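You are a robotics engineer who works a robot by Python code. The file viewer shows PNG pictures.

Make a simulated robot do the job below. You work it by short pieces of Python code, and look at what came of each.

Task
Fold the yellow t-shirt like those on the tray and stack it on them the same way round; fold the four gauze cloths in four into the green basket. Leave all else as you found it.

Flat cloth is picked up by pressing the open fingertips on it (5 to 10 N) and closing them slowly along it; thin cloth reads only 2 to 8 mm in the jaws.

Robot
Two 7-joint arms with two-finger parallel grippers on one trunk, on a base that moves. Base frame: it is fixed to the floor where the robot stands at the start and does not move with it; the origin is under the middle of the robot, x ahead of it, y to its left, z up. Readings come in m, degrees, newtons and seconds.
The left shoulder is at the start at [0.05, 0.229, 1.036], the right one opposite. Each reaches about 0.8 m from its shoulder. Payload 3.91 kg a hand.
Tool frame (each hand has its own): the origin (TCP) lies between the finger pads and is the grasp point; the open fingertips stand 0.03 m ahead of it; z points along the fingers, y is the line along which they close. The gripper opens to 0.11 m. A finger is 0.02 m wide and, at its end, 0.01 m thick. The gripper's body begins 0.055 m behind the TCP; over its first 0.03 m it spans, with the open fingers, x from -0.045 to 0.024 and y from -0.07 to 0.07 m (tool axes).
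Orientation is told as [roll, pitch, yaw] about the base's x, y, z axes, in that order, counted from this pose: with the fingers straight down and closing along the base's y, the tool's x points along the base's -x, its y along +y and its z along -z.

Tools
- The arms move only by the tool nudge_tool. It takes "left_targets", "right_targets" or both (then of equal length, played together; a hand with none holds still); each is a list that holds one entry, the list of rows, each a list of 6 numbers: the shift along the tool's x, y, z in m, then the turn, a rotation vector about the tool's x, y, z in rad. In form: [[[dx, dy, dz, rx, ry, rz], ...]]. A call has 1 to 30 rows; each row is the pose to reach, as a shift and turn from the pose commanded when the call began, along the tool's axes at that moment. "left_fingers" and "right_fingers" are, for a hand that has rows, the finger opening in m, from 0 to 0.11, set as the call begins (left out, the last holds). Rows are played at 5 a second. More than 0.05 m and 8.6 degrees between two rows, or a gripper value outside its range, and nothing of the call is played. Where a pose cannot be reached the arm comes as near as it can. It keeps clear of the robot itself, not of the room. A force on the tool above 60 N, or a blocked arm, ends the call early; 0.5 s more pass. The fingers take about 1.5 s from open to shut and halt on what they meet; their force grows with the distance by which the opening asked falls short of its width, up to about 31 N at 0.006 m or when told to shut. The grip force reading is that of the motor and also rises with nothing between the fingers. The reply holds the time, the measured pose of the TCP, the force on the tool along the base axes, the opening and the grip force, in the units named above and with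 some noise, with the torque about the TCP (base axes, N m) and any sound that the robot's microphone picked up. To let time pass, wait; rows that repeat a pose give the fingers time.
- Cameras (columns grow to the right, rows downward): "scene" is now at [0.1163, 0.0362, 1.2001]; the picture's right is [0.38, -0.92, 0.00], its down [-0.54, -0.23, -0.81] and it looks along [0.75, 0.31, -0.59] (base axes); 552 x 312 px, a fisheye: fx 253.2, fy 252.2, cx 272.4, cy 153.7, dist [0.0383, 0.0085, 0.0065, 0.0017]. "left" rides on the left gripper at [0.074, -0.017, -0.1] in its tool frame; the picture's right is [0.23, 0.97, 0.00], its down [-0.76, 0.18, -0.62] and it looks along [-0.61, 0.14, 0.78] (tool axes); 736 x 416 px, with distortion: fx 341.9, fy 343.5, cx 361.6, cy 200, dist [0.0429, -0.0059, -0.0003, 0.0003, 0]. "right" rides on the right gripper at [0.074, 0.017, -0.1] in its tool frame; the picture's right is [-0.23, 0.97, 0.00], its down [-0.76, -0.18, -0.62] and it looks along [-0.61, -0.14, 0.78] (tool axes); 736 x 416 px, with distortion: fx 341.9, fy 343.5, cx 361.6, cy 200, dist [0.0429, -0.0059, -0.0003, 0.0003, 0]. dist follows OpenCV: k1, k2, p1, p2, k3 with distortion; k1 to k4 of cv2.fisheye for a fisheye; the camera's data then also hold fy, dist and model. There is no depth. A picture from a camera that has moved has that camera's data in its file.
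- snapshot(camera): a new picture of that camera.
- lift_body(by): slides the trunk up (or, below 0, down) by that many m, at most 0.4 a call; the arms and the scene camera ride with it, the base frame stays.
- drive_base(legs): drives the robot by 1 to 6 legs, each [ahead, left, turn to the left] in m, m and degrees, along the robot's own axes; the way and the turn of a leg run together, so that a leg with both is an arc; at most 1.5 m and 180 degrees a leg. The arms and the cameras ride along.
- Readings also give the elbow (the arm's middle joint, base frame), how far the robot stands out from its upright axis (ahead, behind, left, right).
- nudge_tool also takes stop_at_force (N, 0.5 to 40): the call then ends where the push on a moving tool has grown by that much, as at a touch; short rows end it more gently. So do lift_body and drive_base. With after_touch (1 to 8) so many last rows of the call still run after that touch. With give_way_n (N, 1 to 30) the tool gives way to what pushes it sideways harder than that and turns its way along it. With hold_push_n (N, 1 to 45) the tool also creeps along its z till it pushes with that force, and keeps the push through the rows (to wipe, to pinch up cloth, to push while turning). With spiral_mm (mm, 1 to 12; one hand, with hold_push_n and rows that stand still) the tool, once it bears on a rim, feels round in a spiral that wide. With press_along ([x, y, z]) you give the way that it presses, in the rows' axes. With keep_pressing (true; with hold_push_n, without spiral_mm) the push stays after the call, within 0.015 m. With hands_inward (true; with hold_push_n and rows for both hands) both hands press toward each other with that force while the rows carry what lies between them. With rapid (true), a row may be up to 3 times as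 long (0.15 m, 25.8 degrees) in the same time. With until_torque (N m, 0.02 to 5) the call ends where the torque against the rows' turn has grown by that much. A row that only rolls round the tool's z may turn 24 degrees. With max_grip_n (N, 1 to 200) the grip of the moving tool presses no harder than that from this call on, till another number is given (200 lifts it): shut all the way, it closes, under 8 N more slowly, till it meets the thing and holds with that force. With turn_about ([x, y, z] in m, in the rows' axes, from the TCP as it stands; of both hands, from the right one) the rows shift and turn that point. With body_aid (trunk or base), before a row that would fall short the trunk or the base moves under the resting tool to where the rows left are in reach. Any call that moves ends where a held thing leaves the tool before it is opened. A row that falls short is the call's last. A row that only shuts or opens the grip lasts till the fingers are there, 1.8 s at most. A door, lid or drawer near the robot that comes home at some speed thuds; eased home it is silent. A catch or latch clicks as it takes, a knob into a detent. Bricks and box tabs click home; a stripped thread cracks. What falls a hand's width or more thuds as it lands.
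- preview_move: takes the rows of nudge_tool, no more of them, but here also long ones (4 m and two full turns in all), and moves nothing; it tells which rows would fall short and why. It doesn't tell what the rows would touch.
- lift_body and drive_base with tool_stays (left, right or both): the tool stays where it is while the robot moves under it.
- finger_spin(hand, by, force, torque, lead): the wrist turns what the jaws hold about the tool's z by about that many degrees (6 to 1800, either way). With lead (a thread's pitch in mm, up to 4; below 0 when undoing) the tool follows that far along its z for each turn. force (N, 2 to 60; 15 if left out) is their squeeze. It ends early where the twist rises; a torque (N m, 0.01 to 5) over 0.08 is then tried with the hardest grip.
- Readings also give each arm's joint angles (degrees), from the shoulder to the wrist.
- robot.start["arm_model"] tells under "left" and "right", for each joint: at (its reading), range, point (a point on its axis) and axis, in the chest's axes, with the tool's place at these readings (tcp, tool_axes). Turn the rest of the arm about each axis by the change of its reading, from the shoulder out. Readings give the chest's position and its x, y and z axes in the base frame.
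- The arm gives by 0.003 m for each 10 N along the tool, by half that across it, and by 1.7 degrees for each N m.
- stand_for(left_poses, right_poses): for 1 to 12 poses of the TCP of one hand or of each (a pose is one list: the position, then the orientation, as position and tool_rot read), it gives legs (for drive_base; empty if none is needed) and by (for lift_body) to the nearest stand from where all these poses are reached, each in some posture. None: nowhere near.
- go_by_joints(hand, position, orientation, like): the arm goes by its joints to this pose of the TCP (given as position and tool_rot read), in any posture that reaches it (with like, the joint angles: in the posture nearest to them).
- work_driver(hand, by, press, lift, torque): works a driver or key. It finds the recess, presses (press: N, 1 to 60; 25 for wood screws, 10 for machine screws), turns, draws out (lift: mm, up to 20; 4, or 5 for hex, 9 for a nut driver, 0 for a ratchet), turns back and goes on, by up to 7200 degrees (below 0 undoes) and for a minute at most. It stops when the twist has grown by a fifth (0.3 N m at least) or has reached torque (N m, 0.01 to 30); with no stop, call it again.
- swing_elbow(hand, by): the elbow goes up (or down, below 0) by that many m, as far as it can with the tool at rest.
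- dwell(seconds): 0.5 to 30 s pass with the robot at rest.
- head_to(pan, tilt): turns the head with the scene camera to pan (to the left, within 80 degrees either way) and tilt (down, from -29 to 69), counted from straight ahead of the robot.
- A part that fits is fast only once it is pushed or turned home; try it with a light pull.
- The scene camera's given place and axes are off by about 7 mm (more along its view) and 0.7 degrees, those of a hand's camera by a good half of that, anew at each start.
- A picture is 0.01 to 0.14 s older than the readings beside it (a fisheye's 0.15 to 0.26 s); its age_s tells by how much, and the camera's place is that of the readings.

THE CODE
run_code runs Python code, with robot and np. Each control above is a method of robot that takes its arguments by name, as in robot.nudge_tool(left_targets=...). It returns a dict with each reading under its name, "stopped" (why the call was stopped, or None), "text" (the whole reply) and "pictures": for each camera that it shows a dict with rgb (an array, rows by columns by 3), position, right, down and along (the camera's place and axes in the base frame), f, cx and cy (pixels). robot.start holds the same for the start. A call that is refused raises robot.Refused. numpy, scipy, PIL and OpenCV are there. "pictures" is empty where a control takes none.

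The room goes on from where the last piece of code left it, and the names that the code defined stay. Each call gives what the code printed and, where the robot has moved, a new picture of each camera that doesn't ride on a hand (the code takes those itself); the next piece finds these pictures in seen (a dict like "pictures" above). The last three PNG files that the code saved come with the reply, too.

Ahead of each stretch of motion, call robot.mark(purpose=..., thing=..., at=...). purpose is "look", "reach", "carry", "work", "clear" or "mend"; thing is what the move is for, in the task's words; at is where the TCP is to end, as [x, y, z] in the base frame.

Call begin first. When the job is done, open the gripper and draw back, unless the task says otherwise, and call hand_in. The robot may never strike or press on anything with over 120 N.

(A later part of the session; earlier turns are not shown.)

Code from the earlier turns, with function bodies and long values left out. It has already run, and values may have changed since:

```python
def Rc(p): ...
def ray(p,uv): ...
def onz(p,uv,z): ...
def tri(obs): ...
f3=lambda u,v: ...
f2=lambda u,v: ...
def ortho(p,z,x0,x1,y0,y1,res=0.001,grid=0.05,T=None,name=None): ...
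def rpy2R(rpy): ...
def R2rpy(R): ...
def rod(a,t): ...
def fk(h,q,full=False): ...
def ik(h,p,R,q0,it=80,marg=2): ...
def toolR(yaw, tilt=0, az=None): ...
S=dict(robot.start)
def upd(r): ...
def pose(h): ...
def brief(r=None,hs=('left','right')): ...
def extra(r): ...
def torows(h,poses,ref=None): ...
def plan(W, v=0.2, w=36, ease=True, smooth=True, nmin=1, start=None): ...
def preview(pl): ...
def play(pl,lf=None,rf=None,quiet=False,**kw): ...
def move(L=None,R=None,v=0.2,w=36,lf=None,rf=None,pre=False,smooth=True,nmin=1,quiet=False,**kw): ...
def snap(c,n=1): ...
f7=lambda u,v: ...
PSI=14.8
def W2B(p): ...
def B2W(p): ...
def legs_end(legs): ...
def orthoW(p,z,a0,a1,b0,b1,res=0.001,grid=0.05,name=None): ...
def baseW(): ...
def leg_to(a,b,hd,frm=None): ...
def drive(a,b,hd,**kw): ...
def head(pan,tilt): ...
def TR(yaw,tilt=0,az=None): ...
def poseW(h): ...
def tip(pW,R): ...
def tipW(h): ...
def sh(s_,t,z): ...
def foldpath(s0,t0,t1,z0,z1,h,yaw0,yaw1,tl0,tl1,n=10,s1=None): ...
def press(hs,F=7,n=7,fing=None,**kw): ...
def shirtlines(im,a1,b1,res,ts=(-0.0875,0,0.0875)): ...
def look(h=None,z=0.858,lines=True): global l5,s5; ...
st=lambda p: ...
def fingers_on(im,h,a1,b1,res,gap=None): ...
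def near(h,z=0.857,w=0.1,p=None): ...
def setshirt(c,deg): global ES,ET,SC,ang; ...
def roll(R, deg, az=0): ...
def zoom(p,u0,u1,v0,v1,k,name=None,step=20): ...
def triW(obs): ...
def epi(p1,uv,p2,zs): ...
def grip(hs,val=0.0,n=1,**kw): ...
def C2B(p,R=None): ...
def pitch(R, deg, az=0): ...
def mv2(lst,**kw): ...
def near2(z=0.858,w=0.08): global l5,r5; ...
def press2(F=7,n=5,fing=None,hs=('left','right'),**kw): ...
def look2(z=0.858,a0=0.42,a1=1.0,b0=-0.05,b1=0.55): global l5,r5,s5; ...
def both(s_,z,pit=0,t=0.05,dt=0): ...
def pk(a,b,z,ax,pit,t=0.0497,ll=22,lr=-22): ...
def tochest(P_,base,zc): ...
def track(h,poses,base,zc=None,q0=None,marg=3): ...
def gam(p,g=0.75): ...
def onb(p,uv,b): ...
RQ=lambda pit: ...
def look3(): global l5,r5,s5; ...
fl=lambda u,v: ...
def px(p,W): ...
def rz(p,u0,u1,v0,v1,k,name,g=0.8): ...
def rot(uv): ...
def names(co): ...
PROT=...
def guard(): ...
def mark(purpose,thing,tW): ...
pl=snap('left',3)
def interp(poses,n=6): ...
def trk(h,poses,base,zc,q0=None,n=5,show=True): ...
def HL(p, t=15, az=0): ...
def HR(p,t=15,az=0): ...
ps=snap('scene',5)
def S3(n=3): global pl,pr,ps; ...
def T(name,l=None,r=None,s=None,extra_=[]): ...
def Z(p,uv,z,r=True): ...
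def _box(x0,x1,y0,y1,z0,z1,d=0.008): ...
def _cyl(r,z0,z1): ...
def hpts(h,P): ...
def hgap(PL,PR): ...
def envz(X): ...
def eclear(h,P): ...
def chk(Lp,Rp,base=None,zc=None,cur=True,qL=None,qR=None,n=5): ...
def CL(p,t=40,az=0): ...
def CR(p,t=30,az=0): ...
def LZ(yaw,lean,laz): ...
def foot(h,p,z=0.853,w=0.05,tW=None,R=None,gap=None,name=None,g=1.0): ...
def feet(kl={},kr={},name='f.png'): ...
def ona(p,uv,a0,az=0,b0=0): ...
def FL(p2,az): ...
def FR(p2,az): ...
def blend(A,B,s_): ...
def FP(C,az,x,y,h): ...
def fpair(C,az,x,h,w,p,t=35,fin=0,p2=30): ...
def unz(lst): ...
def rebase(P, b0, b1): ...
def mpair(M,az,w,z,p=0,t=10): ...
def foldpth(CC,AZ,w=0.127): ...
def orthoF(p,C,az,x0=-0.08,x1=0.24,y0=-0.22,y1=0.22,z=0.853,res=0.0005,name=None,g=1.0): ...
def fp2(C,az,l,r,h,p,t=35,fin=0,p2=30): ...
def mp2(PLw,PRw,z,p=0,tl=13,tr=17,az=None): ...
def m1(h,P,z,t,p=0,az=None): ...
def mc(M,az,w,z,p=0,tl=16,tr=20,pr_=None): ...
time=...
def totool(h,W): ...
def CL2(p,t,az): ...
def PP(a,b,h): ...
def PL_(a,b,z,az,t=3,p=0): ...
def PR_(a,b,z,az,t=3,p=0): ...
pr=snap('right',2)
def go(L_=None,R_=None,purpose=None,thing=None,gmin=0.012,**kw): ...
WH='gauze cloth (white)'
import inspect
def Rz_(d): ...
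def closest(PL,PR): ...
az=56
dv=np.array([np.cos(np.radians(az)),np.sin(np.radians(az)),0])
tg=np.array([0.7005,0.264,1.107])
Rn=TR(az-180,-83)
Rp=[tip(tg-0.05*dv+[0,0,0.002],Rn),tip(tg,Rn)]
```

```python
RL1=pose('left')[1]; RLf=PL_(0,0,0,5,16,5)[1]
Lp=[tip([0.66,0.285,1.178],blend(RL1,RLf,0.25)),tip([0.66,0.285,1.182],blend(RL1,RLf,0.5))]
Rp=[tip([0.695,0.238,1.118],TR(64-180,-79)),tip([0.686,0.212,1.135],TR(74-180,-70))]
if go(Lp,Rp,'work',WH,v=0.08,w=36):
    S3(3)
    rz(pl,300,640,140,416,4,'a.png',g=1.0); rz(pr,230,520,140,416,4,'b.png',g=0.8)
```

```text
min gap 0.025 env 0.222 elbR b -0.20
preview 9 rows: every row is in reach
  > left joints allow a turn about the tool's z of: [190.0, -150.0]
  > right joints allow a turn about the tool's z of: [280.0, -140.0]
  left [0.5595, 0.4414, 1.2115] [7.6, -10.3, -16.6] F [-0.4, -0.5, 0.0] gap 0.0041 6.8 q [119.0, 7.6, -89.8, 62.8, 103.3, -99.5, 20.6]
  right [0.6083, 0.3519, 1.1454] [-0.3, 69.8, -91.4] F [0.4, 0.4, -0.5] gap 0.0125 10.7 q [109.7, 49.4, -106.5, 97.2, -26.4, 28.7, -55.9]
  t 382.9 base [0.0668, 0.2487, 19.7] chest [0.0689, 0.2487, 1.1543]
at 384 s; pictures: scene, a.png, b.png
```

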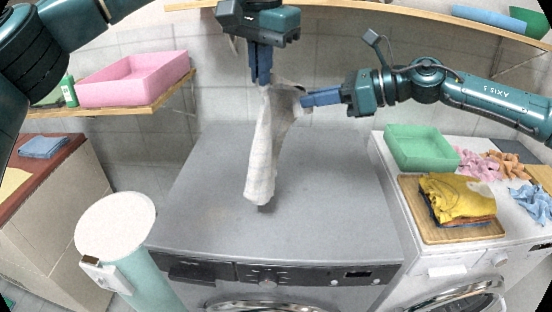

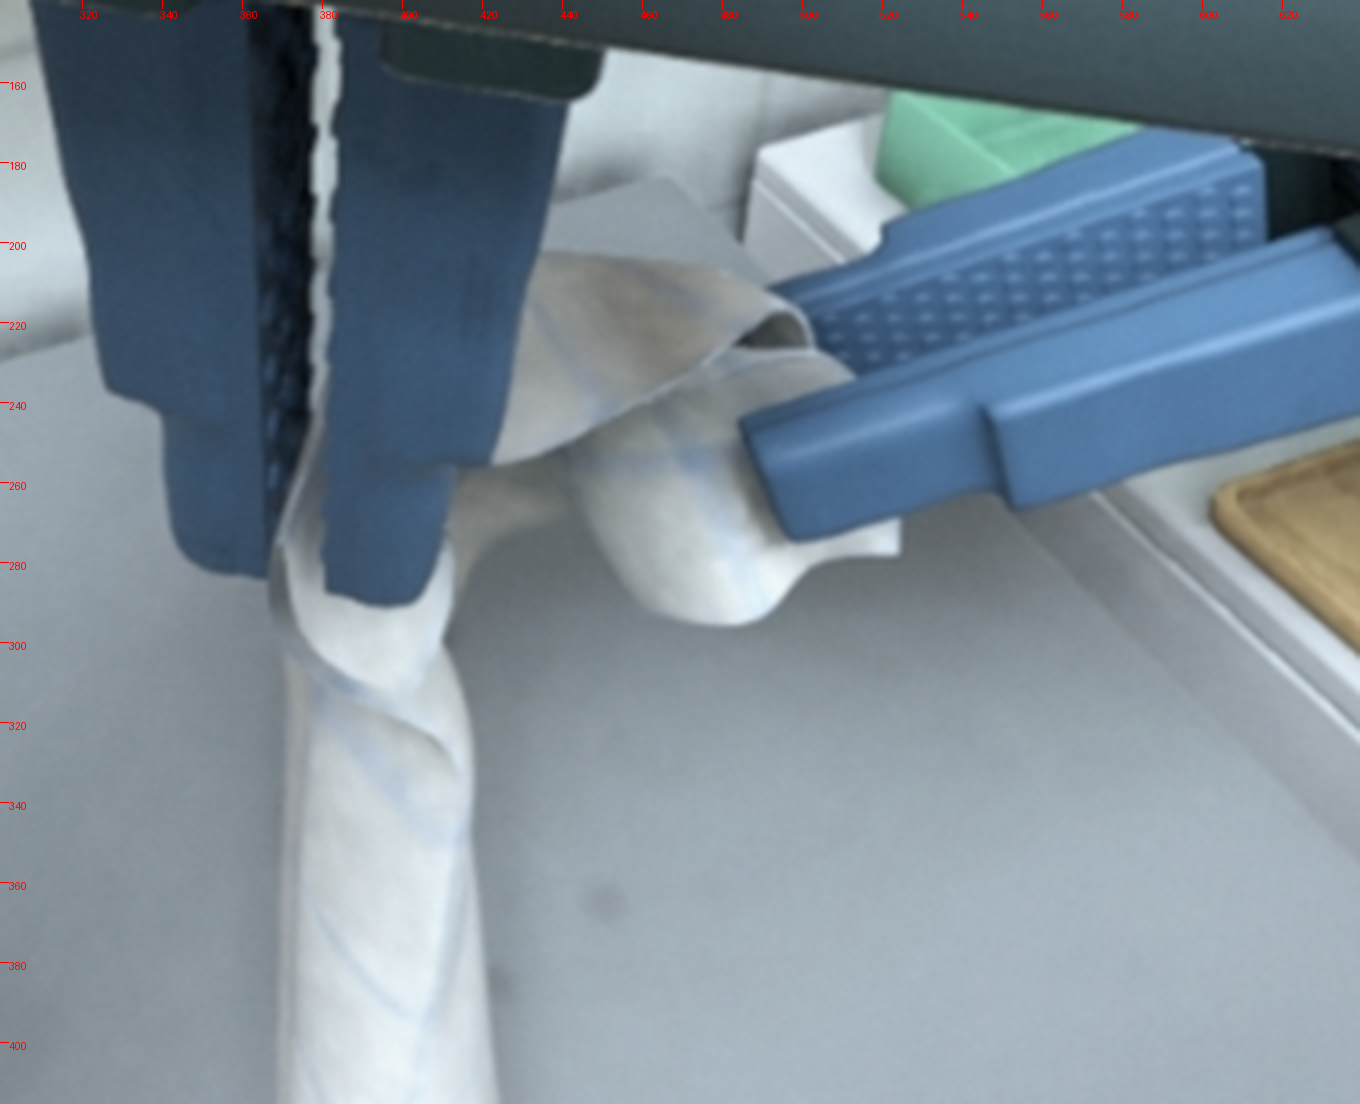

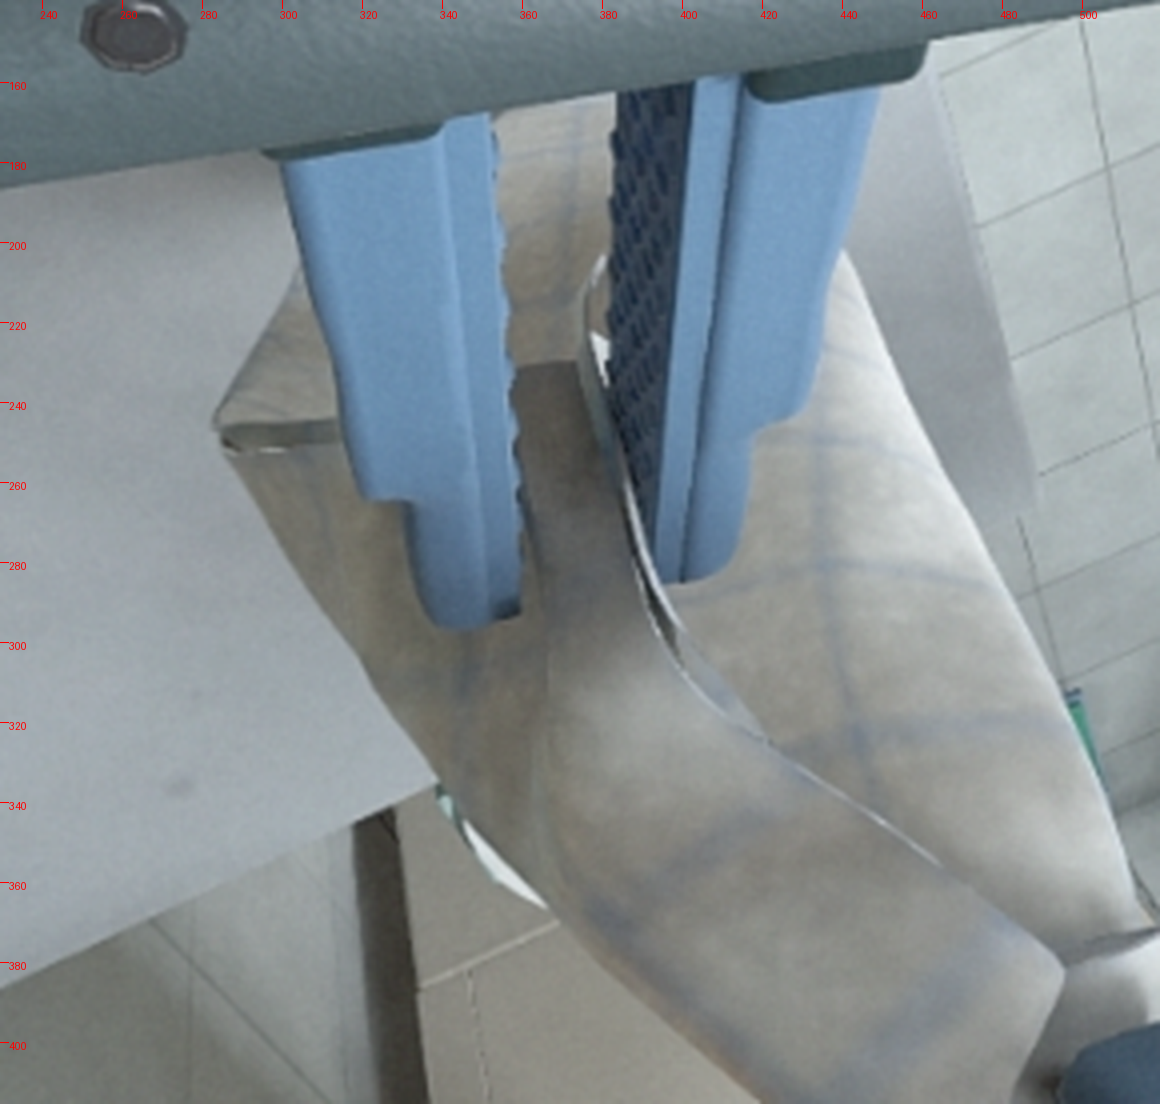

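```python
RL1=pose('left')[1]
Lf,Rf=mc([0.69,0.225],5,0.055,1.25,p=20,tl=16,tr=22)
Lp=[tip([0.67,0.283,1.205],blend(RL1,Lf[1],0.55)),Lf]
Rp=[tip([0.685,0.186,1.185],blend(pose('right')[1],Rf[1],0.4)),Rf]
chk(Lp,Rp)
if go(Lp,Rp,'work',WH,v=0.1,w=36):
    time.sleep(0.6); S3(3)
    rz(pl,240,640,140,416,3,'a.png',g=1.0); rz(pr,200,560,140,416,3,'b.png',g=0.8); zoom(ps,200,400,0,200,5,'c.png',step=10)
```

```text
0 L 0.000 [119, 7, -90, 62, 103, -99, 20] R 0.000 [109, 49, -106, 97, -26, 29, -56] elbR b -0.20 z 1.22 elbL z 1.30 gap 0.061 env 0.401 0.271
1 L 0.000 [118, 12, -85, 67, 101, -93, -9] R 0.000 [127, 43, -114, 88, -35, 48, -50] elbR b -0.20 z 1.24 elbL z 1.30 gap 0.062 env 0.403 0.284
2 L 0.000 [119, 12, -80, 59, 102, -92, -40] R 0.000 [137, 26, -116, 68, -44, 75, -57] elbR b -0.17 z 1.31 elbL z 1.30 gap 0.054 env 0.418 0.357
min gap 0.054 env 0.271 elbR b -0.20
preview 10 rows: every row is in reach
  > left joints allow a turn about the tool's z of: [130.0, -230.0]
  > right joints allow a turn about the tool's z of: [240.0, -120.0]
  left [0.5789, 0.449, 1.2774] [20.7, -15.2, -75.9] F [0.5, -2.7, 0.7] gap 0.0041 7.2 q [118.6, 11.9, -79.0, 59.5, 101.5, -92.9, -39.6]
  right [0.6224, 0.3281, 1.276] [21.5, 20.8, -62.3] F [-1.4, 3.1, -1.1] gap 0.0125 10.3 q [137.4, 26.0, -115.7, 68.9, -44.3, 74.6, -56.2]
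  t 386.2 base [0.0668, 0.2487, 19.7] chest [0.0689, 0.2487, 1.1534]
at 387 s; pictures: scene, a.png, b.png, c.png
```

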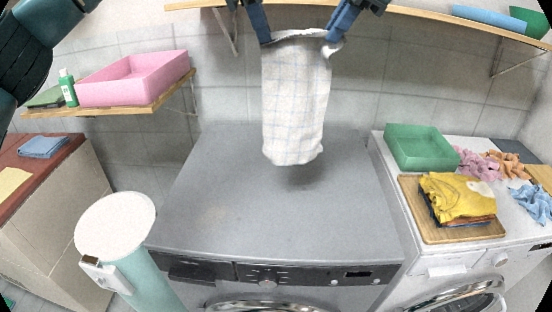

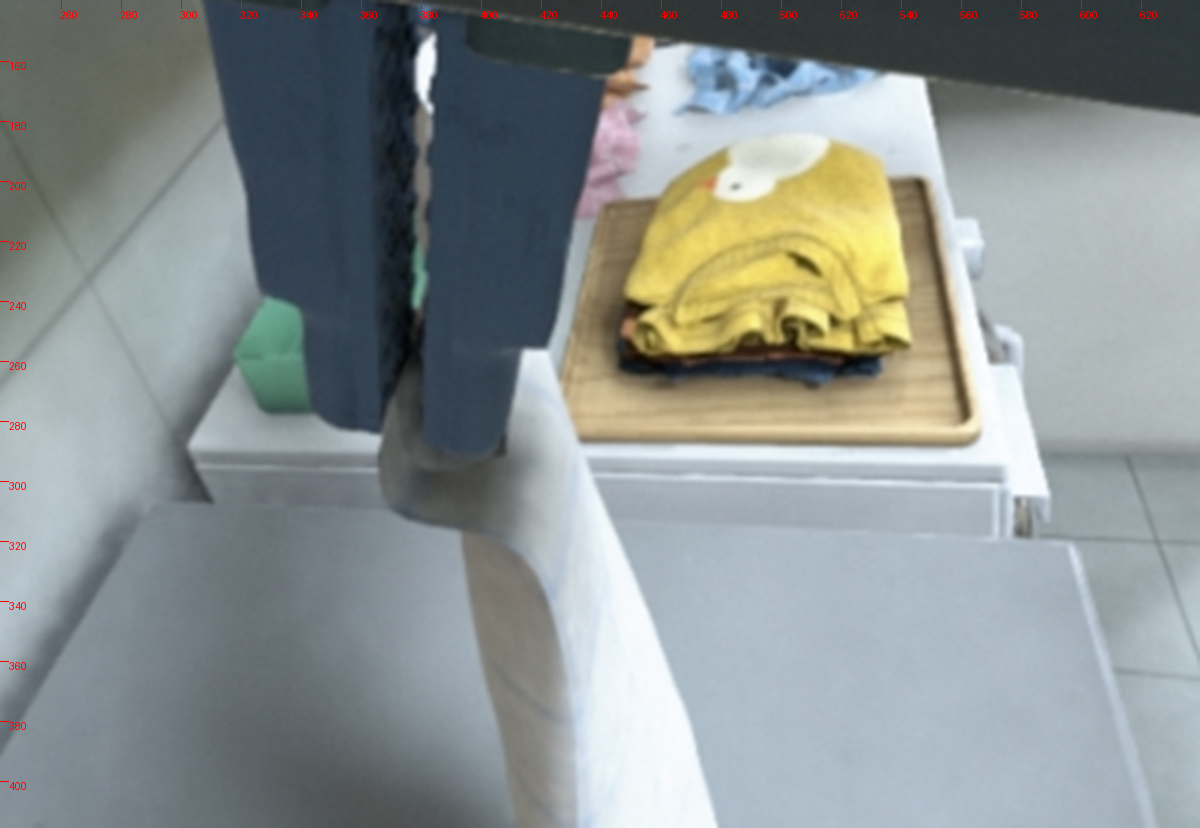

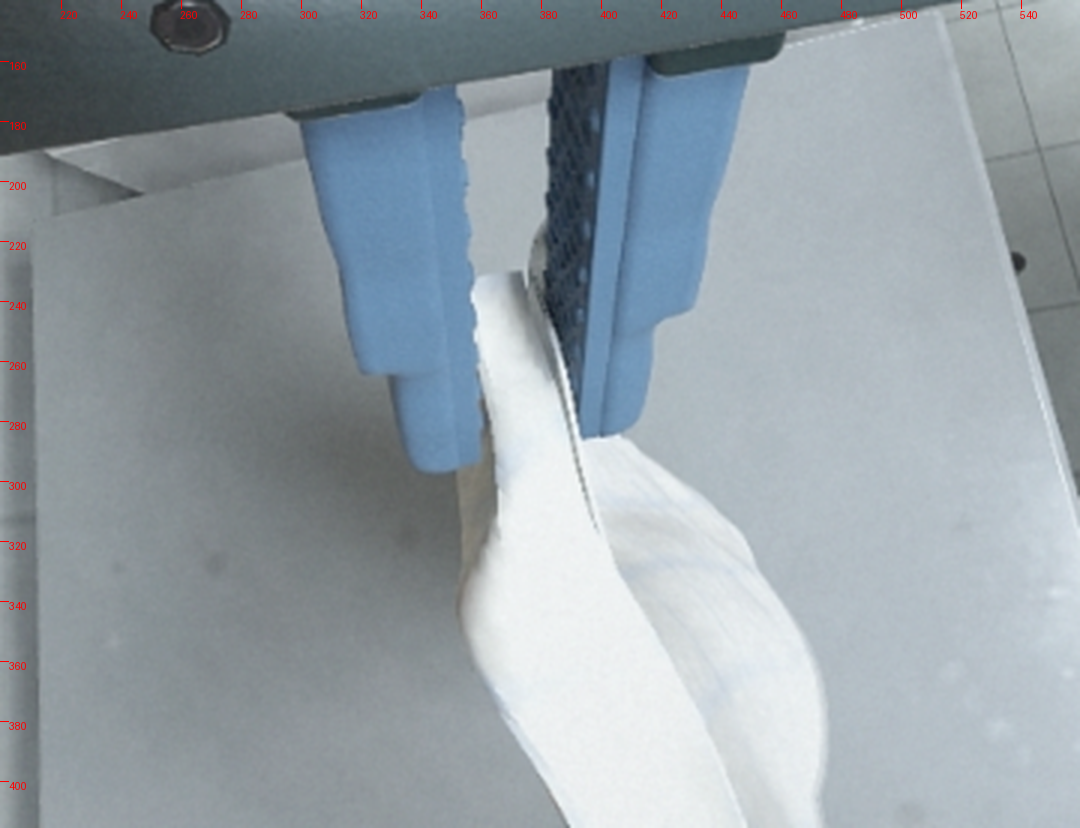

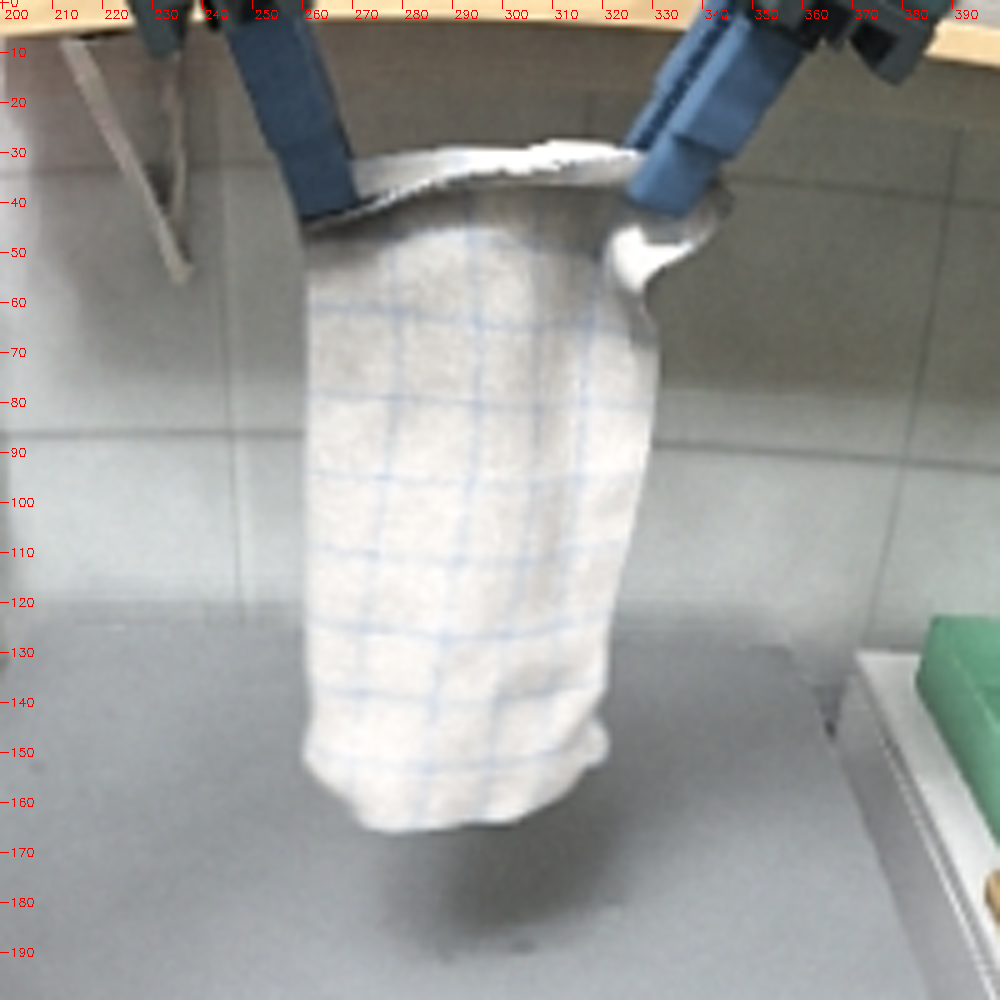

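```python
BB=(0.18,-0.222,0); bM=-0.226
def bp(a,z,p,w=0.051,tl=15,tr=19,b=None,az=0): return mc([a,bM if b is None else b],az,w,z,p=p,tl=tl,tr=tr)
path=[(0.875,1.22,38),(0.88,1.13,42),(0.93,1.09,52),(0.975,1.04,65),(1.0,0.99,72),(0.975,0.965,60),(0.935,0.925,46),(0.90,0.888,35)]
L_,R_=unz([bp(*x) for x in path])
for zc in (1.153,1.08):
    print('zc',zc)
    L0=rebase(pose('left'),baseW(),BB);R0_=rebase(pose('right'),baseW(),BB)
    chk([L0]+L_,[R0_]+R_,base=BB,zc=zc,cur=False)
```

```text
zc 1.153
0 L 0.000 [119, 11, -79, 59, 101, -93, -40] R 0.000 [137, 26, -116, 68, -44, 75, -57] elbR b -0.57 z 1.36 elbL z 1.30 gap 0.054 env 0.352 0.424
1 L 0.000 [112, 10, -83, 45, 89, -73, -57] R 0.000 [125, 10, -118, 47, -54, 58, -65] elbR b -0.56 z 1.32 elbL z 1.27 gap 0.036 env 0.297 0.297
2 L 0.000 [104, 18, -89, 63, 80, -61, -46] R 0.000 [122, 15, -125, 64, -62, 39, -55] elbR b -0.52 z 1.31 elbL z 1.23 gap 0.036 env 0.203 0.204
3 L 0.000 [98, 16, -92, 59, 70, -47, -44] R 0.000 [116, 12, -131, 59, -70, 24, -51] elbR b -0.51 z 1.27 elbL z 1.20 gap 0.036 env 0.182 0.181
4 L 0.000 [90, 12, -96, 51, 48, -29, -32] R 0.000 [105, 8, -135, 52, -118, 9, -9] elbR b -0.49 z 1.22 elbL z 1.15 gap 0.036 env 0.106 0.096
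5 L 0.000 [81, 6, -92, 38, 26, -18, -21] R 0.000 [87, 8, -111, 38, -153, 9, -3] elbR b -0.48 z 1.13 elbL z 1.10 gap 0.036 env 0.042 0.034
6 L 0.000 [85, 9, -99, 44, 54, -25, -36] R 0.000 [99, 3, -144, 44, -95, 4, -24] elbR b -0.47 z 1.14 elbL z 1.11 gap 0.036 env 0.041 0.029
7 L 0.000 [85, 11, -98, 49, 70, -36, -45] R 0.000 [96, 9, -127, 49, -75, 20, -54] elbR b -0.48 z 1.17 elbL z 1.12 gap 0.036 env 0.022 0.016
8 L 0.000 [84, 12, -97, 50, 78, -43, -50] R 0.000 [94, 11, -123, 51, -69, 29, -59] elbR b -0.49 z 1.16 elbL z 1.12 gap 0.036 env 0.007 0.007
zc 1.08
0 L 0.000 [126, 1, -78, 35, 103, -101, -51] R 0.000 [139, 18, -113, 50, -41, 87, -61] elbR b -0.53 z 1.30 elbL z 1.27 gap 0.054 env 0.352 0.424
1 L 0.001 [120, -8, -82, 8, 94, -80, -76] R 0.000 [124, -1, -115, 19, -49, 73, -76] elbR b -0.51 z 1.25 elbL z 1.24 gap 0.036 env 0.297 0.297
2 L 0.000 [111, 13, -87, 53, 87, -67, -52] R 0.000 [126, 13, -121, 55, -56, 49, -61] elbR b -0.50 z 1.25 elbL z 1.19 gap 0.036 env 0.203 0.204
3 L 0.000 [105, 13, -91, 52, 78, -52, -51] R 0.000 [120, 11, -125, 53, -62, 33, -60] elbR b -0.50 z 1.22 elbL z 1.16 gap 0.036 env 0.182 0.181
4 L 0.000 [98, 12, -96, 51, 60, -33, -40] R 0.000 [114, 6, -139, 51, -74, 10, -46] elbR b -0.49 z 1.19 elbL z 1.12 gap 0.036 env 0.106 0.096
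5 L 0.000 [90, 9, -97, 43, 42, -22, -28] R 0.000 [99, 7, -124, 43, -131, 9, -10] elbR b -0.47 z 1.12 elbL z 1.08 gap 0.036 env 0.042 0.034
6 L 0.000 [92, 10, -98, 47, 63, -31, -41] R 0.000 [105, 7, -132, 48, -80, 13, -47] elbR b -0.47 z 1.13 elbL z 1.08 gap 0.036 env 0.041 0.029
7 L 0.000 [92, 13, -97, 52, 75, -42, -48] R 0.000 [104, 11, -125, 53, -71, 26, -56] elbR b -0.49 z 1.14 elbL z 1.09 gap 0.036 env 0.022 0.016
8 L 0.000 [91, 13, -96, 54, 82, -50, -50] R 0.000 [102, 12, -123, 55, -66, 35, -59] elbR b -0.50 z 1.13 elbL z 1.08 gap 0.036 env 0.007 0.007
at 387 s; pictures: none, as the robot has not moved
```

```python
L1,R1=bp(0.875,1.225,38)
bw=baseW()
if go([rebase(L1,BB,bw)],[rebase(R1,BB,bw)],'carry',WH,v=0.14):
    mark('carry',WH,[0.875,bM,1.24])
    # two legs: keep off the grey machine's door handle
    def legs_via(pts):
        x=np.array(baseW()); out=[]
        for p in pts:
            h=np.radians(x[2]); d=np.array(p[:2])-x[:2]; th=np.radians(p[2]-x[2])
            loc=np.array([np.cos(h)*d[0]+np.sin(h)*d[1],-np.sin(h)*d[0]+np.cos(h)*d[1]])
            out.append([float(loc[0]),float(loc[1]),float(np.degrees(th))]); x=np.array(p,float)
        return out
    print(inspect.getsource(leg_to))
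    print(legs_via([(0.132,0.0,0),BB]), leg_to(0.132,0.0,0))
```

```text
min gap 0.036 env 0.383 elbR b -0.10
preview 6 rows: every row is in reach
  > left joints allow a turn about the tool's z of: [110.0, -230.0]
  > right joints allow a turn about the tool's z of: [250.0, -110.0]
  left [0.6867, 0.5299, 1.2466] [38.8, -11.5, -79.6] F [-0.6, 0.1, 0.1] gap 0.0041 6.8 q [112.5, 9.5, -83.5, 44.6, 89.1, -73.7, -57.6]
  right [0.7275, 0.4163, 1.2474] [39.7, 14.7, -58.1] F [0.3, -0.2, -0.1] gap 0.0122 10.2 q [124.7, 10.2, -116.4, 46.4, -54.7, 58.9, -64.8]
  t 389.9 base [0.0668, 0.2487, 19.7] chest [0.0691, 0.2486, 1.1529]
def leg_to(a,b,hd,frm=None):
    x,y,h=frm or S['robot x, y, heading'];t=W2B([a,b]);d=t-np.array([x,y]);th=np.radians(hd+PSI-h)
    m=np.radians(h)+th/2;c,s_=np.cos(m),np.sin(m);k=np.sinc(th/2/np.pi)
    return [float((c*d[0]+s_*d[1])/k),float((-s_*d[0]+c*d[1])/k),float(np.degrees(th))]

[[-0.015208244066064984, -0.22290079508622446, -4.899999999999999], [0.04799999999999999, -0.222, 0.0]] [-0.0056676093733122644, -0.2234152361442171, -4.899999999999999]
at 390 s; pictures: scene
```

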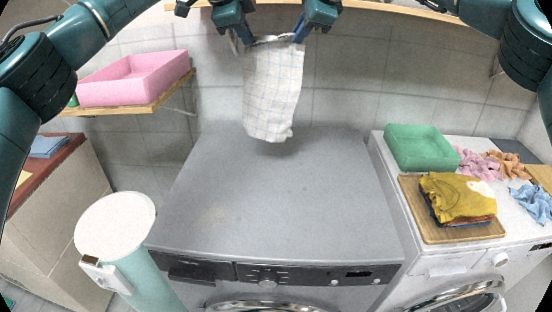

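```python
def drive2(pts,**kw):
    frm=None;lg=[]
    for p in pts:
        lg.append(leg_to(*p,frm=frm)); t_=W2B([p[0],p[1]]); frm=(t_[0],t_[1],p[2]+PSI)
    t0=S['t'];r=upd(robot.drive_base(legs=lg,**kw));extra(r);brief(r)
    print('  legs',np.round(lg,3).tolist(),'took',round(S['t']-t0,1),'baseW',np.round(baseW(),3));return r
drive2([(0.132,0.02,0),BB])
time.sleep(0.5);S3(3)
print(tipW('left'),tipW('right'))
rz(pl,0,736,100,416,2,'a.png',g=1.0); rz(pr,0,736,100,416,2,'b.png',g=0.8); zoom(ps,170,390,0,200,5,'c.png',step=10)
```

```text
> stops so far: 1
  > stopped in leg 2: the robot was blocked (the scanner: something stands in an arm's way); the commanded pose is now the measured one
STOPPED: stopped in leg 2: the robot was blocked (the scanner: something stands in an arm's way); the commanded pose is now the measured one
  left [0.8536, 0.0942, 1.247] [38.8, -11.5, -84.8] F [-0.4, 0.3, 0.4] gap 0.0041 6.8 q [112.5, 9.6, -83.5, 44.7, 89.1, -73.7, -57.5]
  right [0.8841, -0.0232, 1.2477] [39.7, 14.7, -63.3] F [0.6, 0.0, -0.1] gap 0.0122 9.7 q [124.7, 10.2, -116.4, 46.6, -54.7, 58.9, -64.7]
  t 401.0 base [0.2129, -0.1292, 14.8] chest [0.2135, -0.1306, 1.153]
  legs [[-0.005, -0.203, -4.9], [0.048, -0.242, 0.0]] took 11.1 baseW [ 0.173 -0.179  0.   ]
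[ 0.8671 -0.1347  1.2241] [ 0.8664 -0.2386  1.2254]
at 401 s; pictures: scene, a.png, b.png, c.png
```

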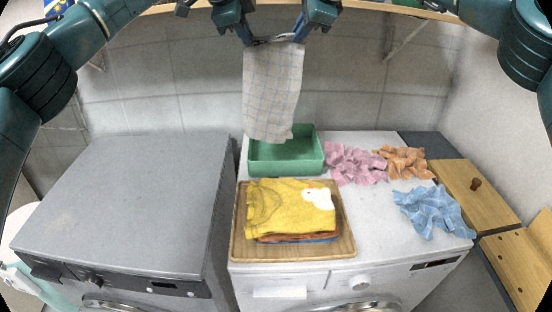

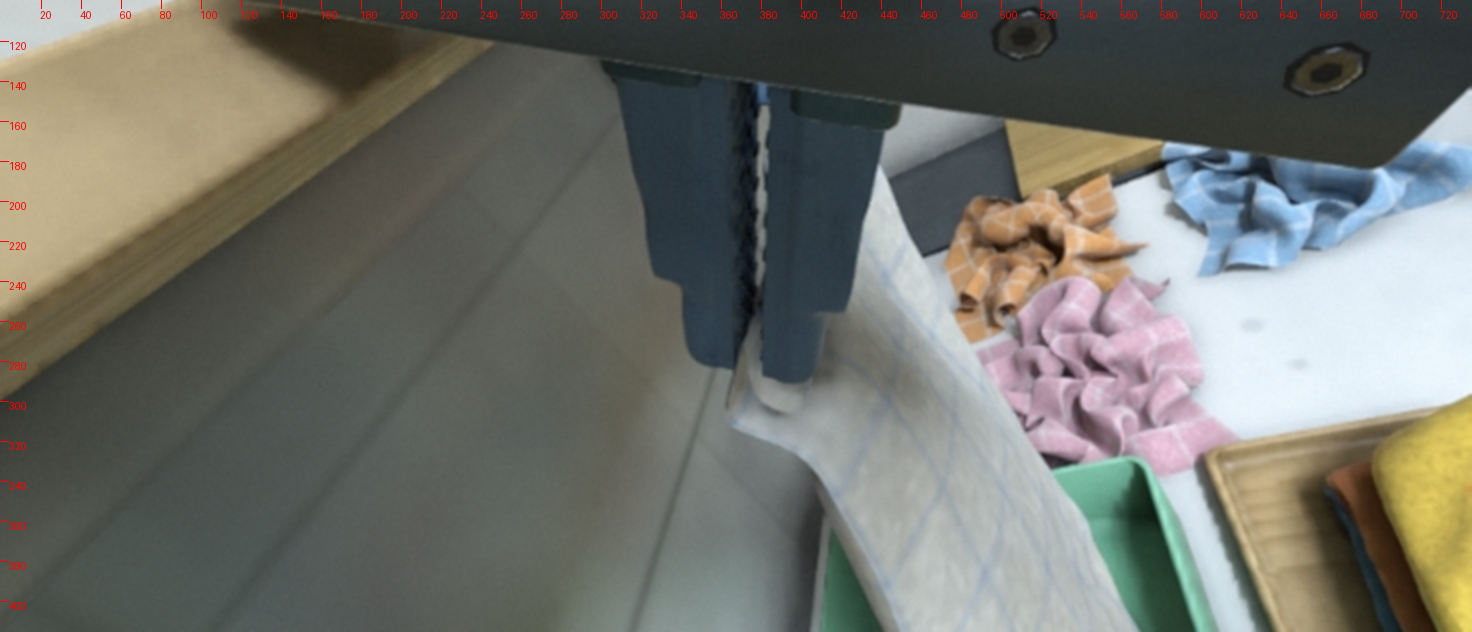

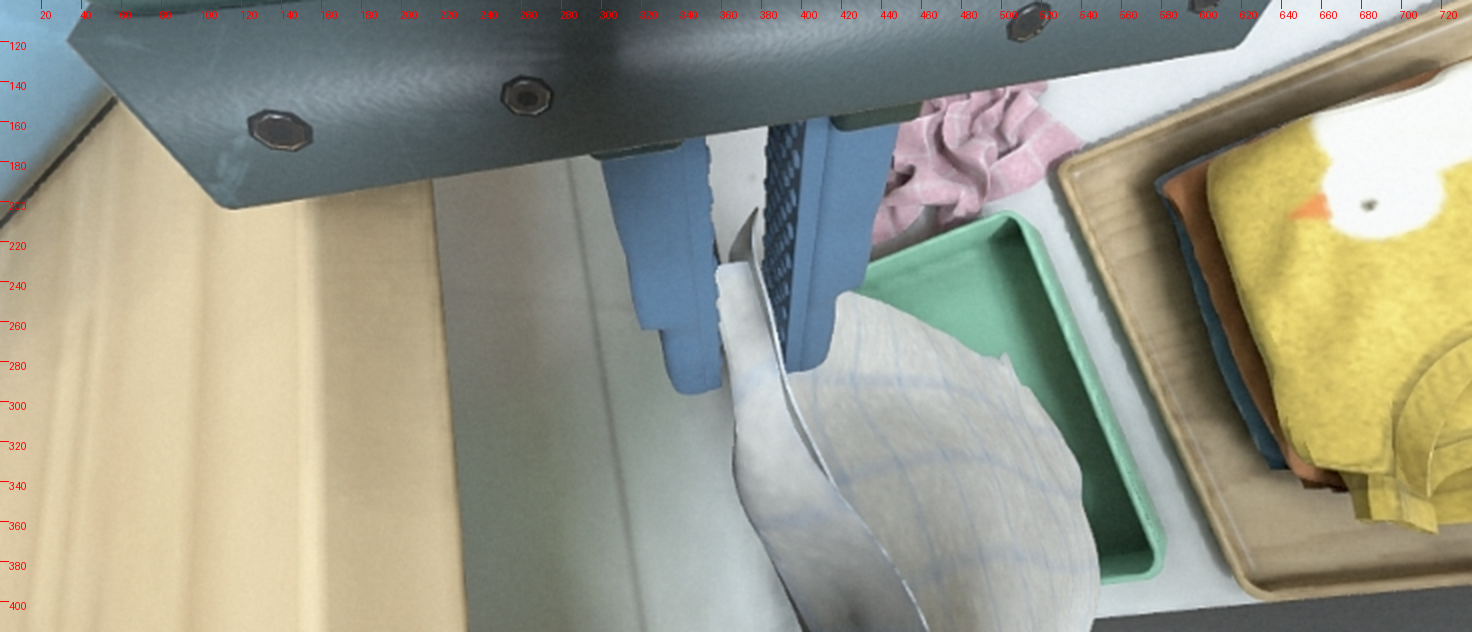

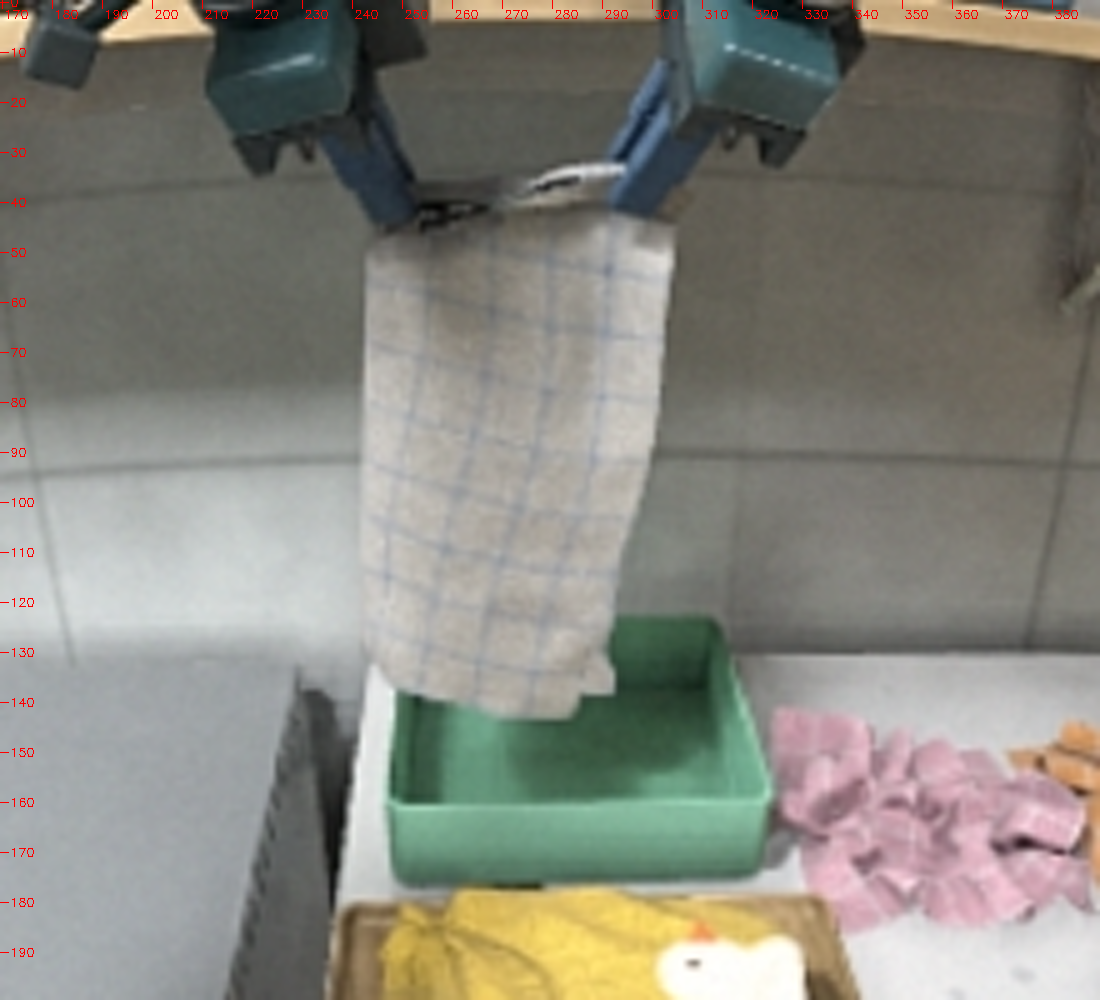

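```python
def az_line(p,uv):
    o=B2W(p['position']); d=B2W(np.ravel(ray(p,uv))); return o[[0,2]],d[[0,2]]/np.linalg.norm(d[[0,2]])
def isect(ls):
    A_=np.zeros((2,2));b_=np.zeros(2)
    for o,d in ls:
        Pm=np.eye(2)-np.outer(d,d);A_+=Pm;b_+=Pm@o
    return np.linalg.solve(A_,b_)
for nm,l_,r_,s_ in (('bottom',[(0,300),(246,120)],[(217,190),(234,415)],[(275,5),(380,12)]),('top',[(0,260),(215,122)],[(160,200),(160,415)],[])):
    ls=[az_line(pl,rot(u)) for u in l_]+[az_line(pr,rot(u)) for u in r_]
    for x in ls: print(np.round(x,3).tolist())
    print(nm,isect(ls))
    if s_:
        l2=[az_line(ps,u) for u in s_]; print([np.round(x,3).tolist() for x in l2]); print('with scene',isect(ls+l2))
for h in ('left','right'):
    X=hpts(h,pose(h)); m=X[:,2]>1.26; i=X[m][:,0].argmax(); print(h,'foremost above 1.26',np.round(X[m][i],3))
```

```text
[[0.788, 1.298], [1.0, 0.01]]
[[0.788, 1.298], [1.0, 0.026]]
[[0.788, 1.353], [0.82, -0.573]]
[[0.788, 1.353], [0.818, -0.575]]
bottom [0.8651 1.2991]
[[[0.297, 1.318], [1.0, -0.031]], [[0.297, 1.318], [1.0, -0.03]]]
with scene [0.8639 1.3   ]
[[0.788, 1.298], [0.997, 0.071]]
[[0.788, 1.298], [0.997, 0.082]]
[[0.788, 1.353], [0.892, -0.453]]
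[[0.788, 1.353], [0.893, -0.45]]
top [0.8831 1.305 ]
left foremost above 1.26 [ 0.876 -0.09   1.327]
right foremost above 1.26 [ 0.881 -0.309  1.32 ]
at 401 s; pictures: none, as the robot has not moved
```

```python
print(az_line(pl,rot((0,130))),az_line(pl,rot((90,100))))
def sclear(X):
    da=0.855-X[:,0]; dz=1.298-X[:,2]
    return np.where((da>0)&(dz>0),np.hypot(da,dz),np.maximum(da,dz)).min()
def eclear(h,P):
    X=hpts(h,P); return min((X[:,2]-envz(X)).min(),sclear(X))
PROT['eclear']=eclear
def bq(a,z,p,dz=0.0,da=0.0,w=0.051,tl=15,tr=19,b=None):
    b=bM if b is None else b
    return tip([a,b+w,z-dz/2],pitch(TR(-90,tl),p,0)),tip([a+da,b-w,z+dz/2],pitch(TR(-90,-tr),p,0))
path=[bq(0.856,1.222,48,0.005,b=-0.19),bq(0.858,1.21,62,0.012,b=-0.215),bq(0.866,1.19,64,0.015),bq(0.872,1.14,60,0.015)]
L_,R_=unz(path)
chk(L_,R_)
for P,Q in path: print(np.round([sclear(hpts('left',P)),sclear(hpts('right',Q))],3))
path2=[bq(0.93,1.09,58,0.015),bq(0.97,1.04,62,0.015),bq(0.99,0.99,66,0.012),bq(0.97,0.965,58,0.008),bq(0.935,0.925,46),bq(0.90,0.888,35)]
chk(L_[-1:]+unz(path2)[0],R_[-1:]+unz(path2)[1],cur=False)
```

```text
(array([0.788 , 1.2977]), array([0.9591, 0.2832])) (array([0.788 , 1.2977]), array([0.9596, 0.2812]))
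0 L 0.000 [112, 9, -83, 44, 89, -74, -58] R 0.000 [125, 11, -117, 47, -55, 59, -65] elbR b -0.45 z 1.32 elbL z 1.27 gap 0.038 env -0.021 -0.024
1 L 0.000 [112, 18, -87, 65, 80, -64, -44] R 0.000 [131, 18, -122, 67, -64, 43, -54] elbR b -0.49 z 1.33 elbL z 1.27 gap 0.037 env -0.015 -0.020
2 L 0.000 [110, 20, -92, 79, 60, -54, -27] R 0.000 [138, 21, -137, 83, -85, 20, -31] elbR b -0.51 z 1.34 elbL z 1.25 gap 0.037 env 0.013 0.005
3 L 0.000 [108, 19, -94, 79, 54, -52, -23] R 0.000 [138, 20, -142, 84, -97, 15, -19] elbR b -0.50 z 1.36 elbL z 1.24 gap 0.038 env 0.030 0.019
4 L 0.000 [104, 18, -95, 77, 54, -50, -22] R 0.000 [133, 19, -143, 83, -98, 14, -18] elbR b -0.50 z 1.35 elbL z 1.22 gap 0.038 env 0.037 0.024
[0.009 0.001]
[0.031 0.022]
[0.033 0.019]
[0.065 0.052]
0 L 0.000 [105, 18, -96, 77, 55, -50, -22] R 0.000 [134, 19, -144, 83, -97, 13, -18] elbR b -0.50 z 1.35 elbL z 1.23 gap 0.038 env 0.065 0.052
1 L 0.000 [98, 10, -97, 57, 60, -41, -33] R 0.000 [117, 17, -134, 65, -79, 16, -46] elbR b -0.49 z 1.28 elbL z 1.19 gap 0.038 env 0.067 0.054
2 L 0.000 [91, 4, -99, 42, 57, -30, -36] R 0.000 [106, 13, -133, 52, -80, 10, -50] elbR b -0.48 z 1.23 elbL z 1.16 gap 0.038 env 0.086 0.073
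3 L 0.000 [84, -3, -100, 27, 54, -19, -37] R 0.000 [98, 8, -139, 41, -83, 0, -45] elbR b -0.46 z 1.18 elbL z 1.12 gap 0.037 env 0.048 0.050
4 L 0.000 [85, 0, -99, 33, 62, -26, -43] R 0.000 [96, 12, -126, 45, -78, 11, -59] elbR b -0.46 z 1.17 elbL z 1.12 gap 0.037 env 0.039 0.036
5 L 0.000 [84, 2, -97, 38, 71, -36, -49] R 0.000 [94, 15, -122, 49, -72, 21, -64] elbR b -0.47 z 1.16 elbL z 1.12 gap 0.036 env 0.022 0.018
6 L 0.000 [82, 3, -95, 40, 78, -44, -52] R 0.000 [93, 16, -120, 51, -68, 30, -66] elbR b -0.48 z 1.16 elbL z 1.11 gap 0.036 env 0.007 0.007
at 401 s; pictures: none, as the robot has not moved
```

```python
r_=move(L=L_,R=R_,pre=True,v=0.08,w=25)
if 'every row is in reach' in r_['text']:
    mark('carry',WH,[0.872,bM,1.16])
    move(L=L_,R=R_,v=0.08,w=25)
    time.sleep(0.6);S3(3)
    rz(pl,300,736,100,416,3,'a.png',g=1.0); rz(pr,300,736,100,416,3,'b.png',g=0.8); zoom(ps,220,350,40,190,7,'c.png',step=10)
```

```text
preview 11 rows: every row is in reach
  > left joints allow a turn about the tool's z of: [170.0, -250.0]
  > right joints allow a turn about the tool's z of: [250.0, -160.0]
  > stops so far: 1
  left [0.8616, 0.0549, 1.1464] [60.8, -7.3, -88.3] F [-0.1, -0.7, 0.7] gap 0.0038 6.7 q [103.6, 19.0, -94.9, 77.8, 53.9, -50.7, -22.4]
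  right [0.8928, -0.0607, 1.1611] [61.6, 9.3, -58.5] F [0.7, 1.2, -0.3] gap 0.0029 12.6 q [123.1, 27.5, -123.6, 82.9, -105.4, 26.3, -25.2]
  t 403.6 base [0.2129, -0.1292, 14.8] chest [0.2135, -0.1306, 1.153]
at 405 s; pictures: scene, a.png, b.png, c.png
```

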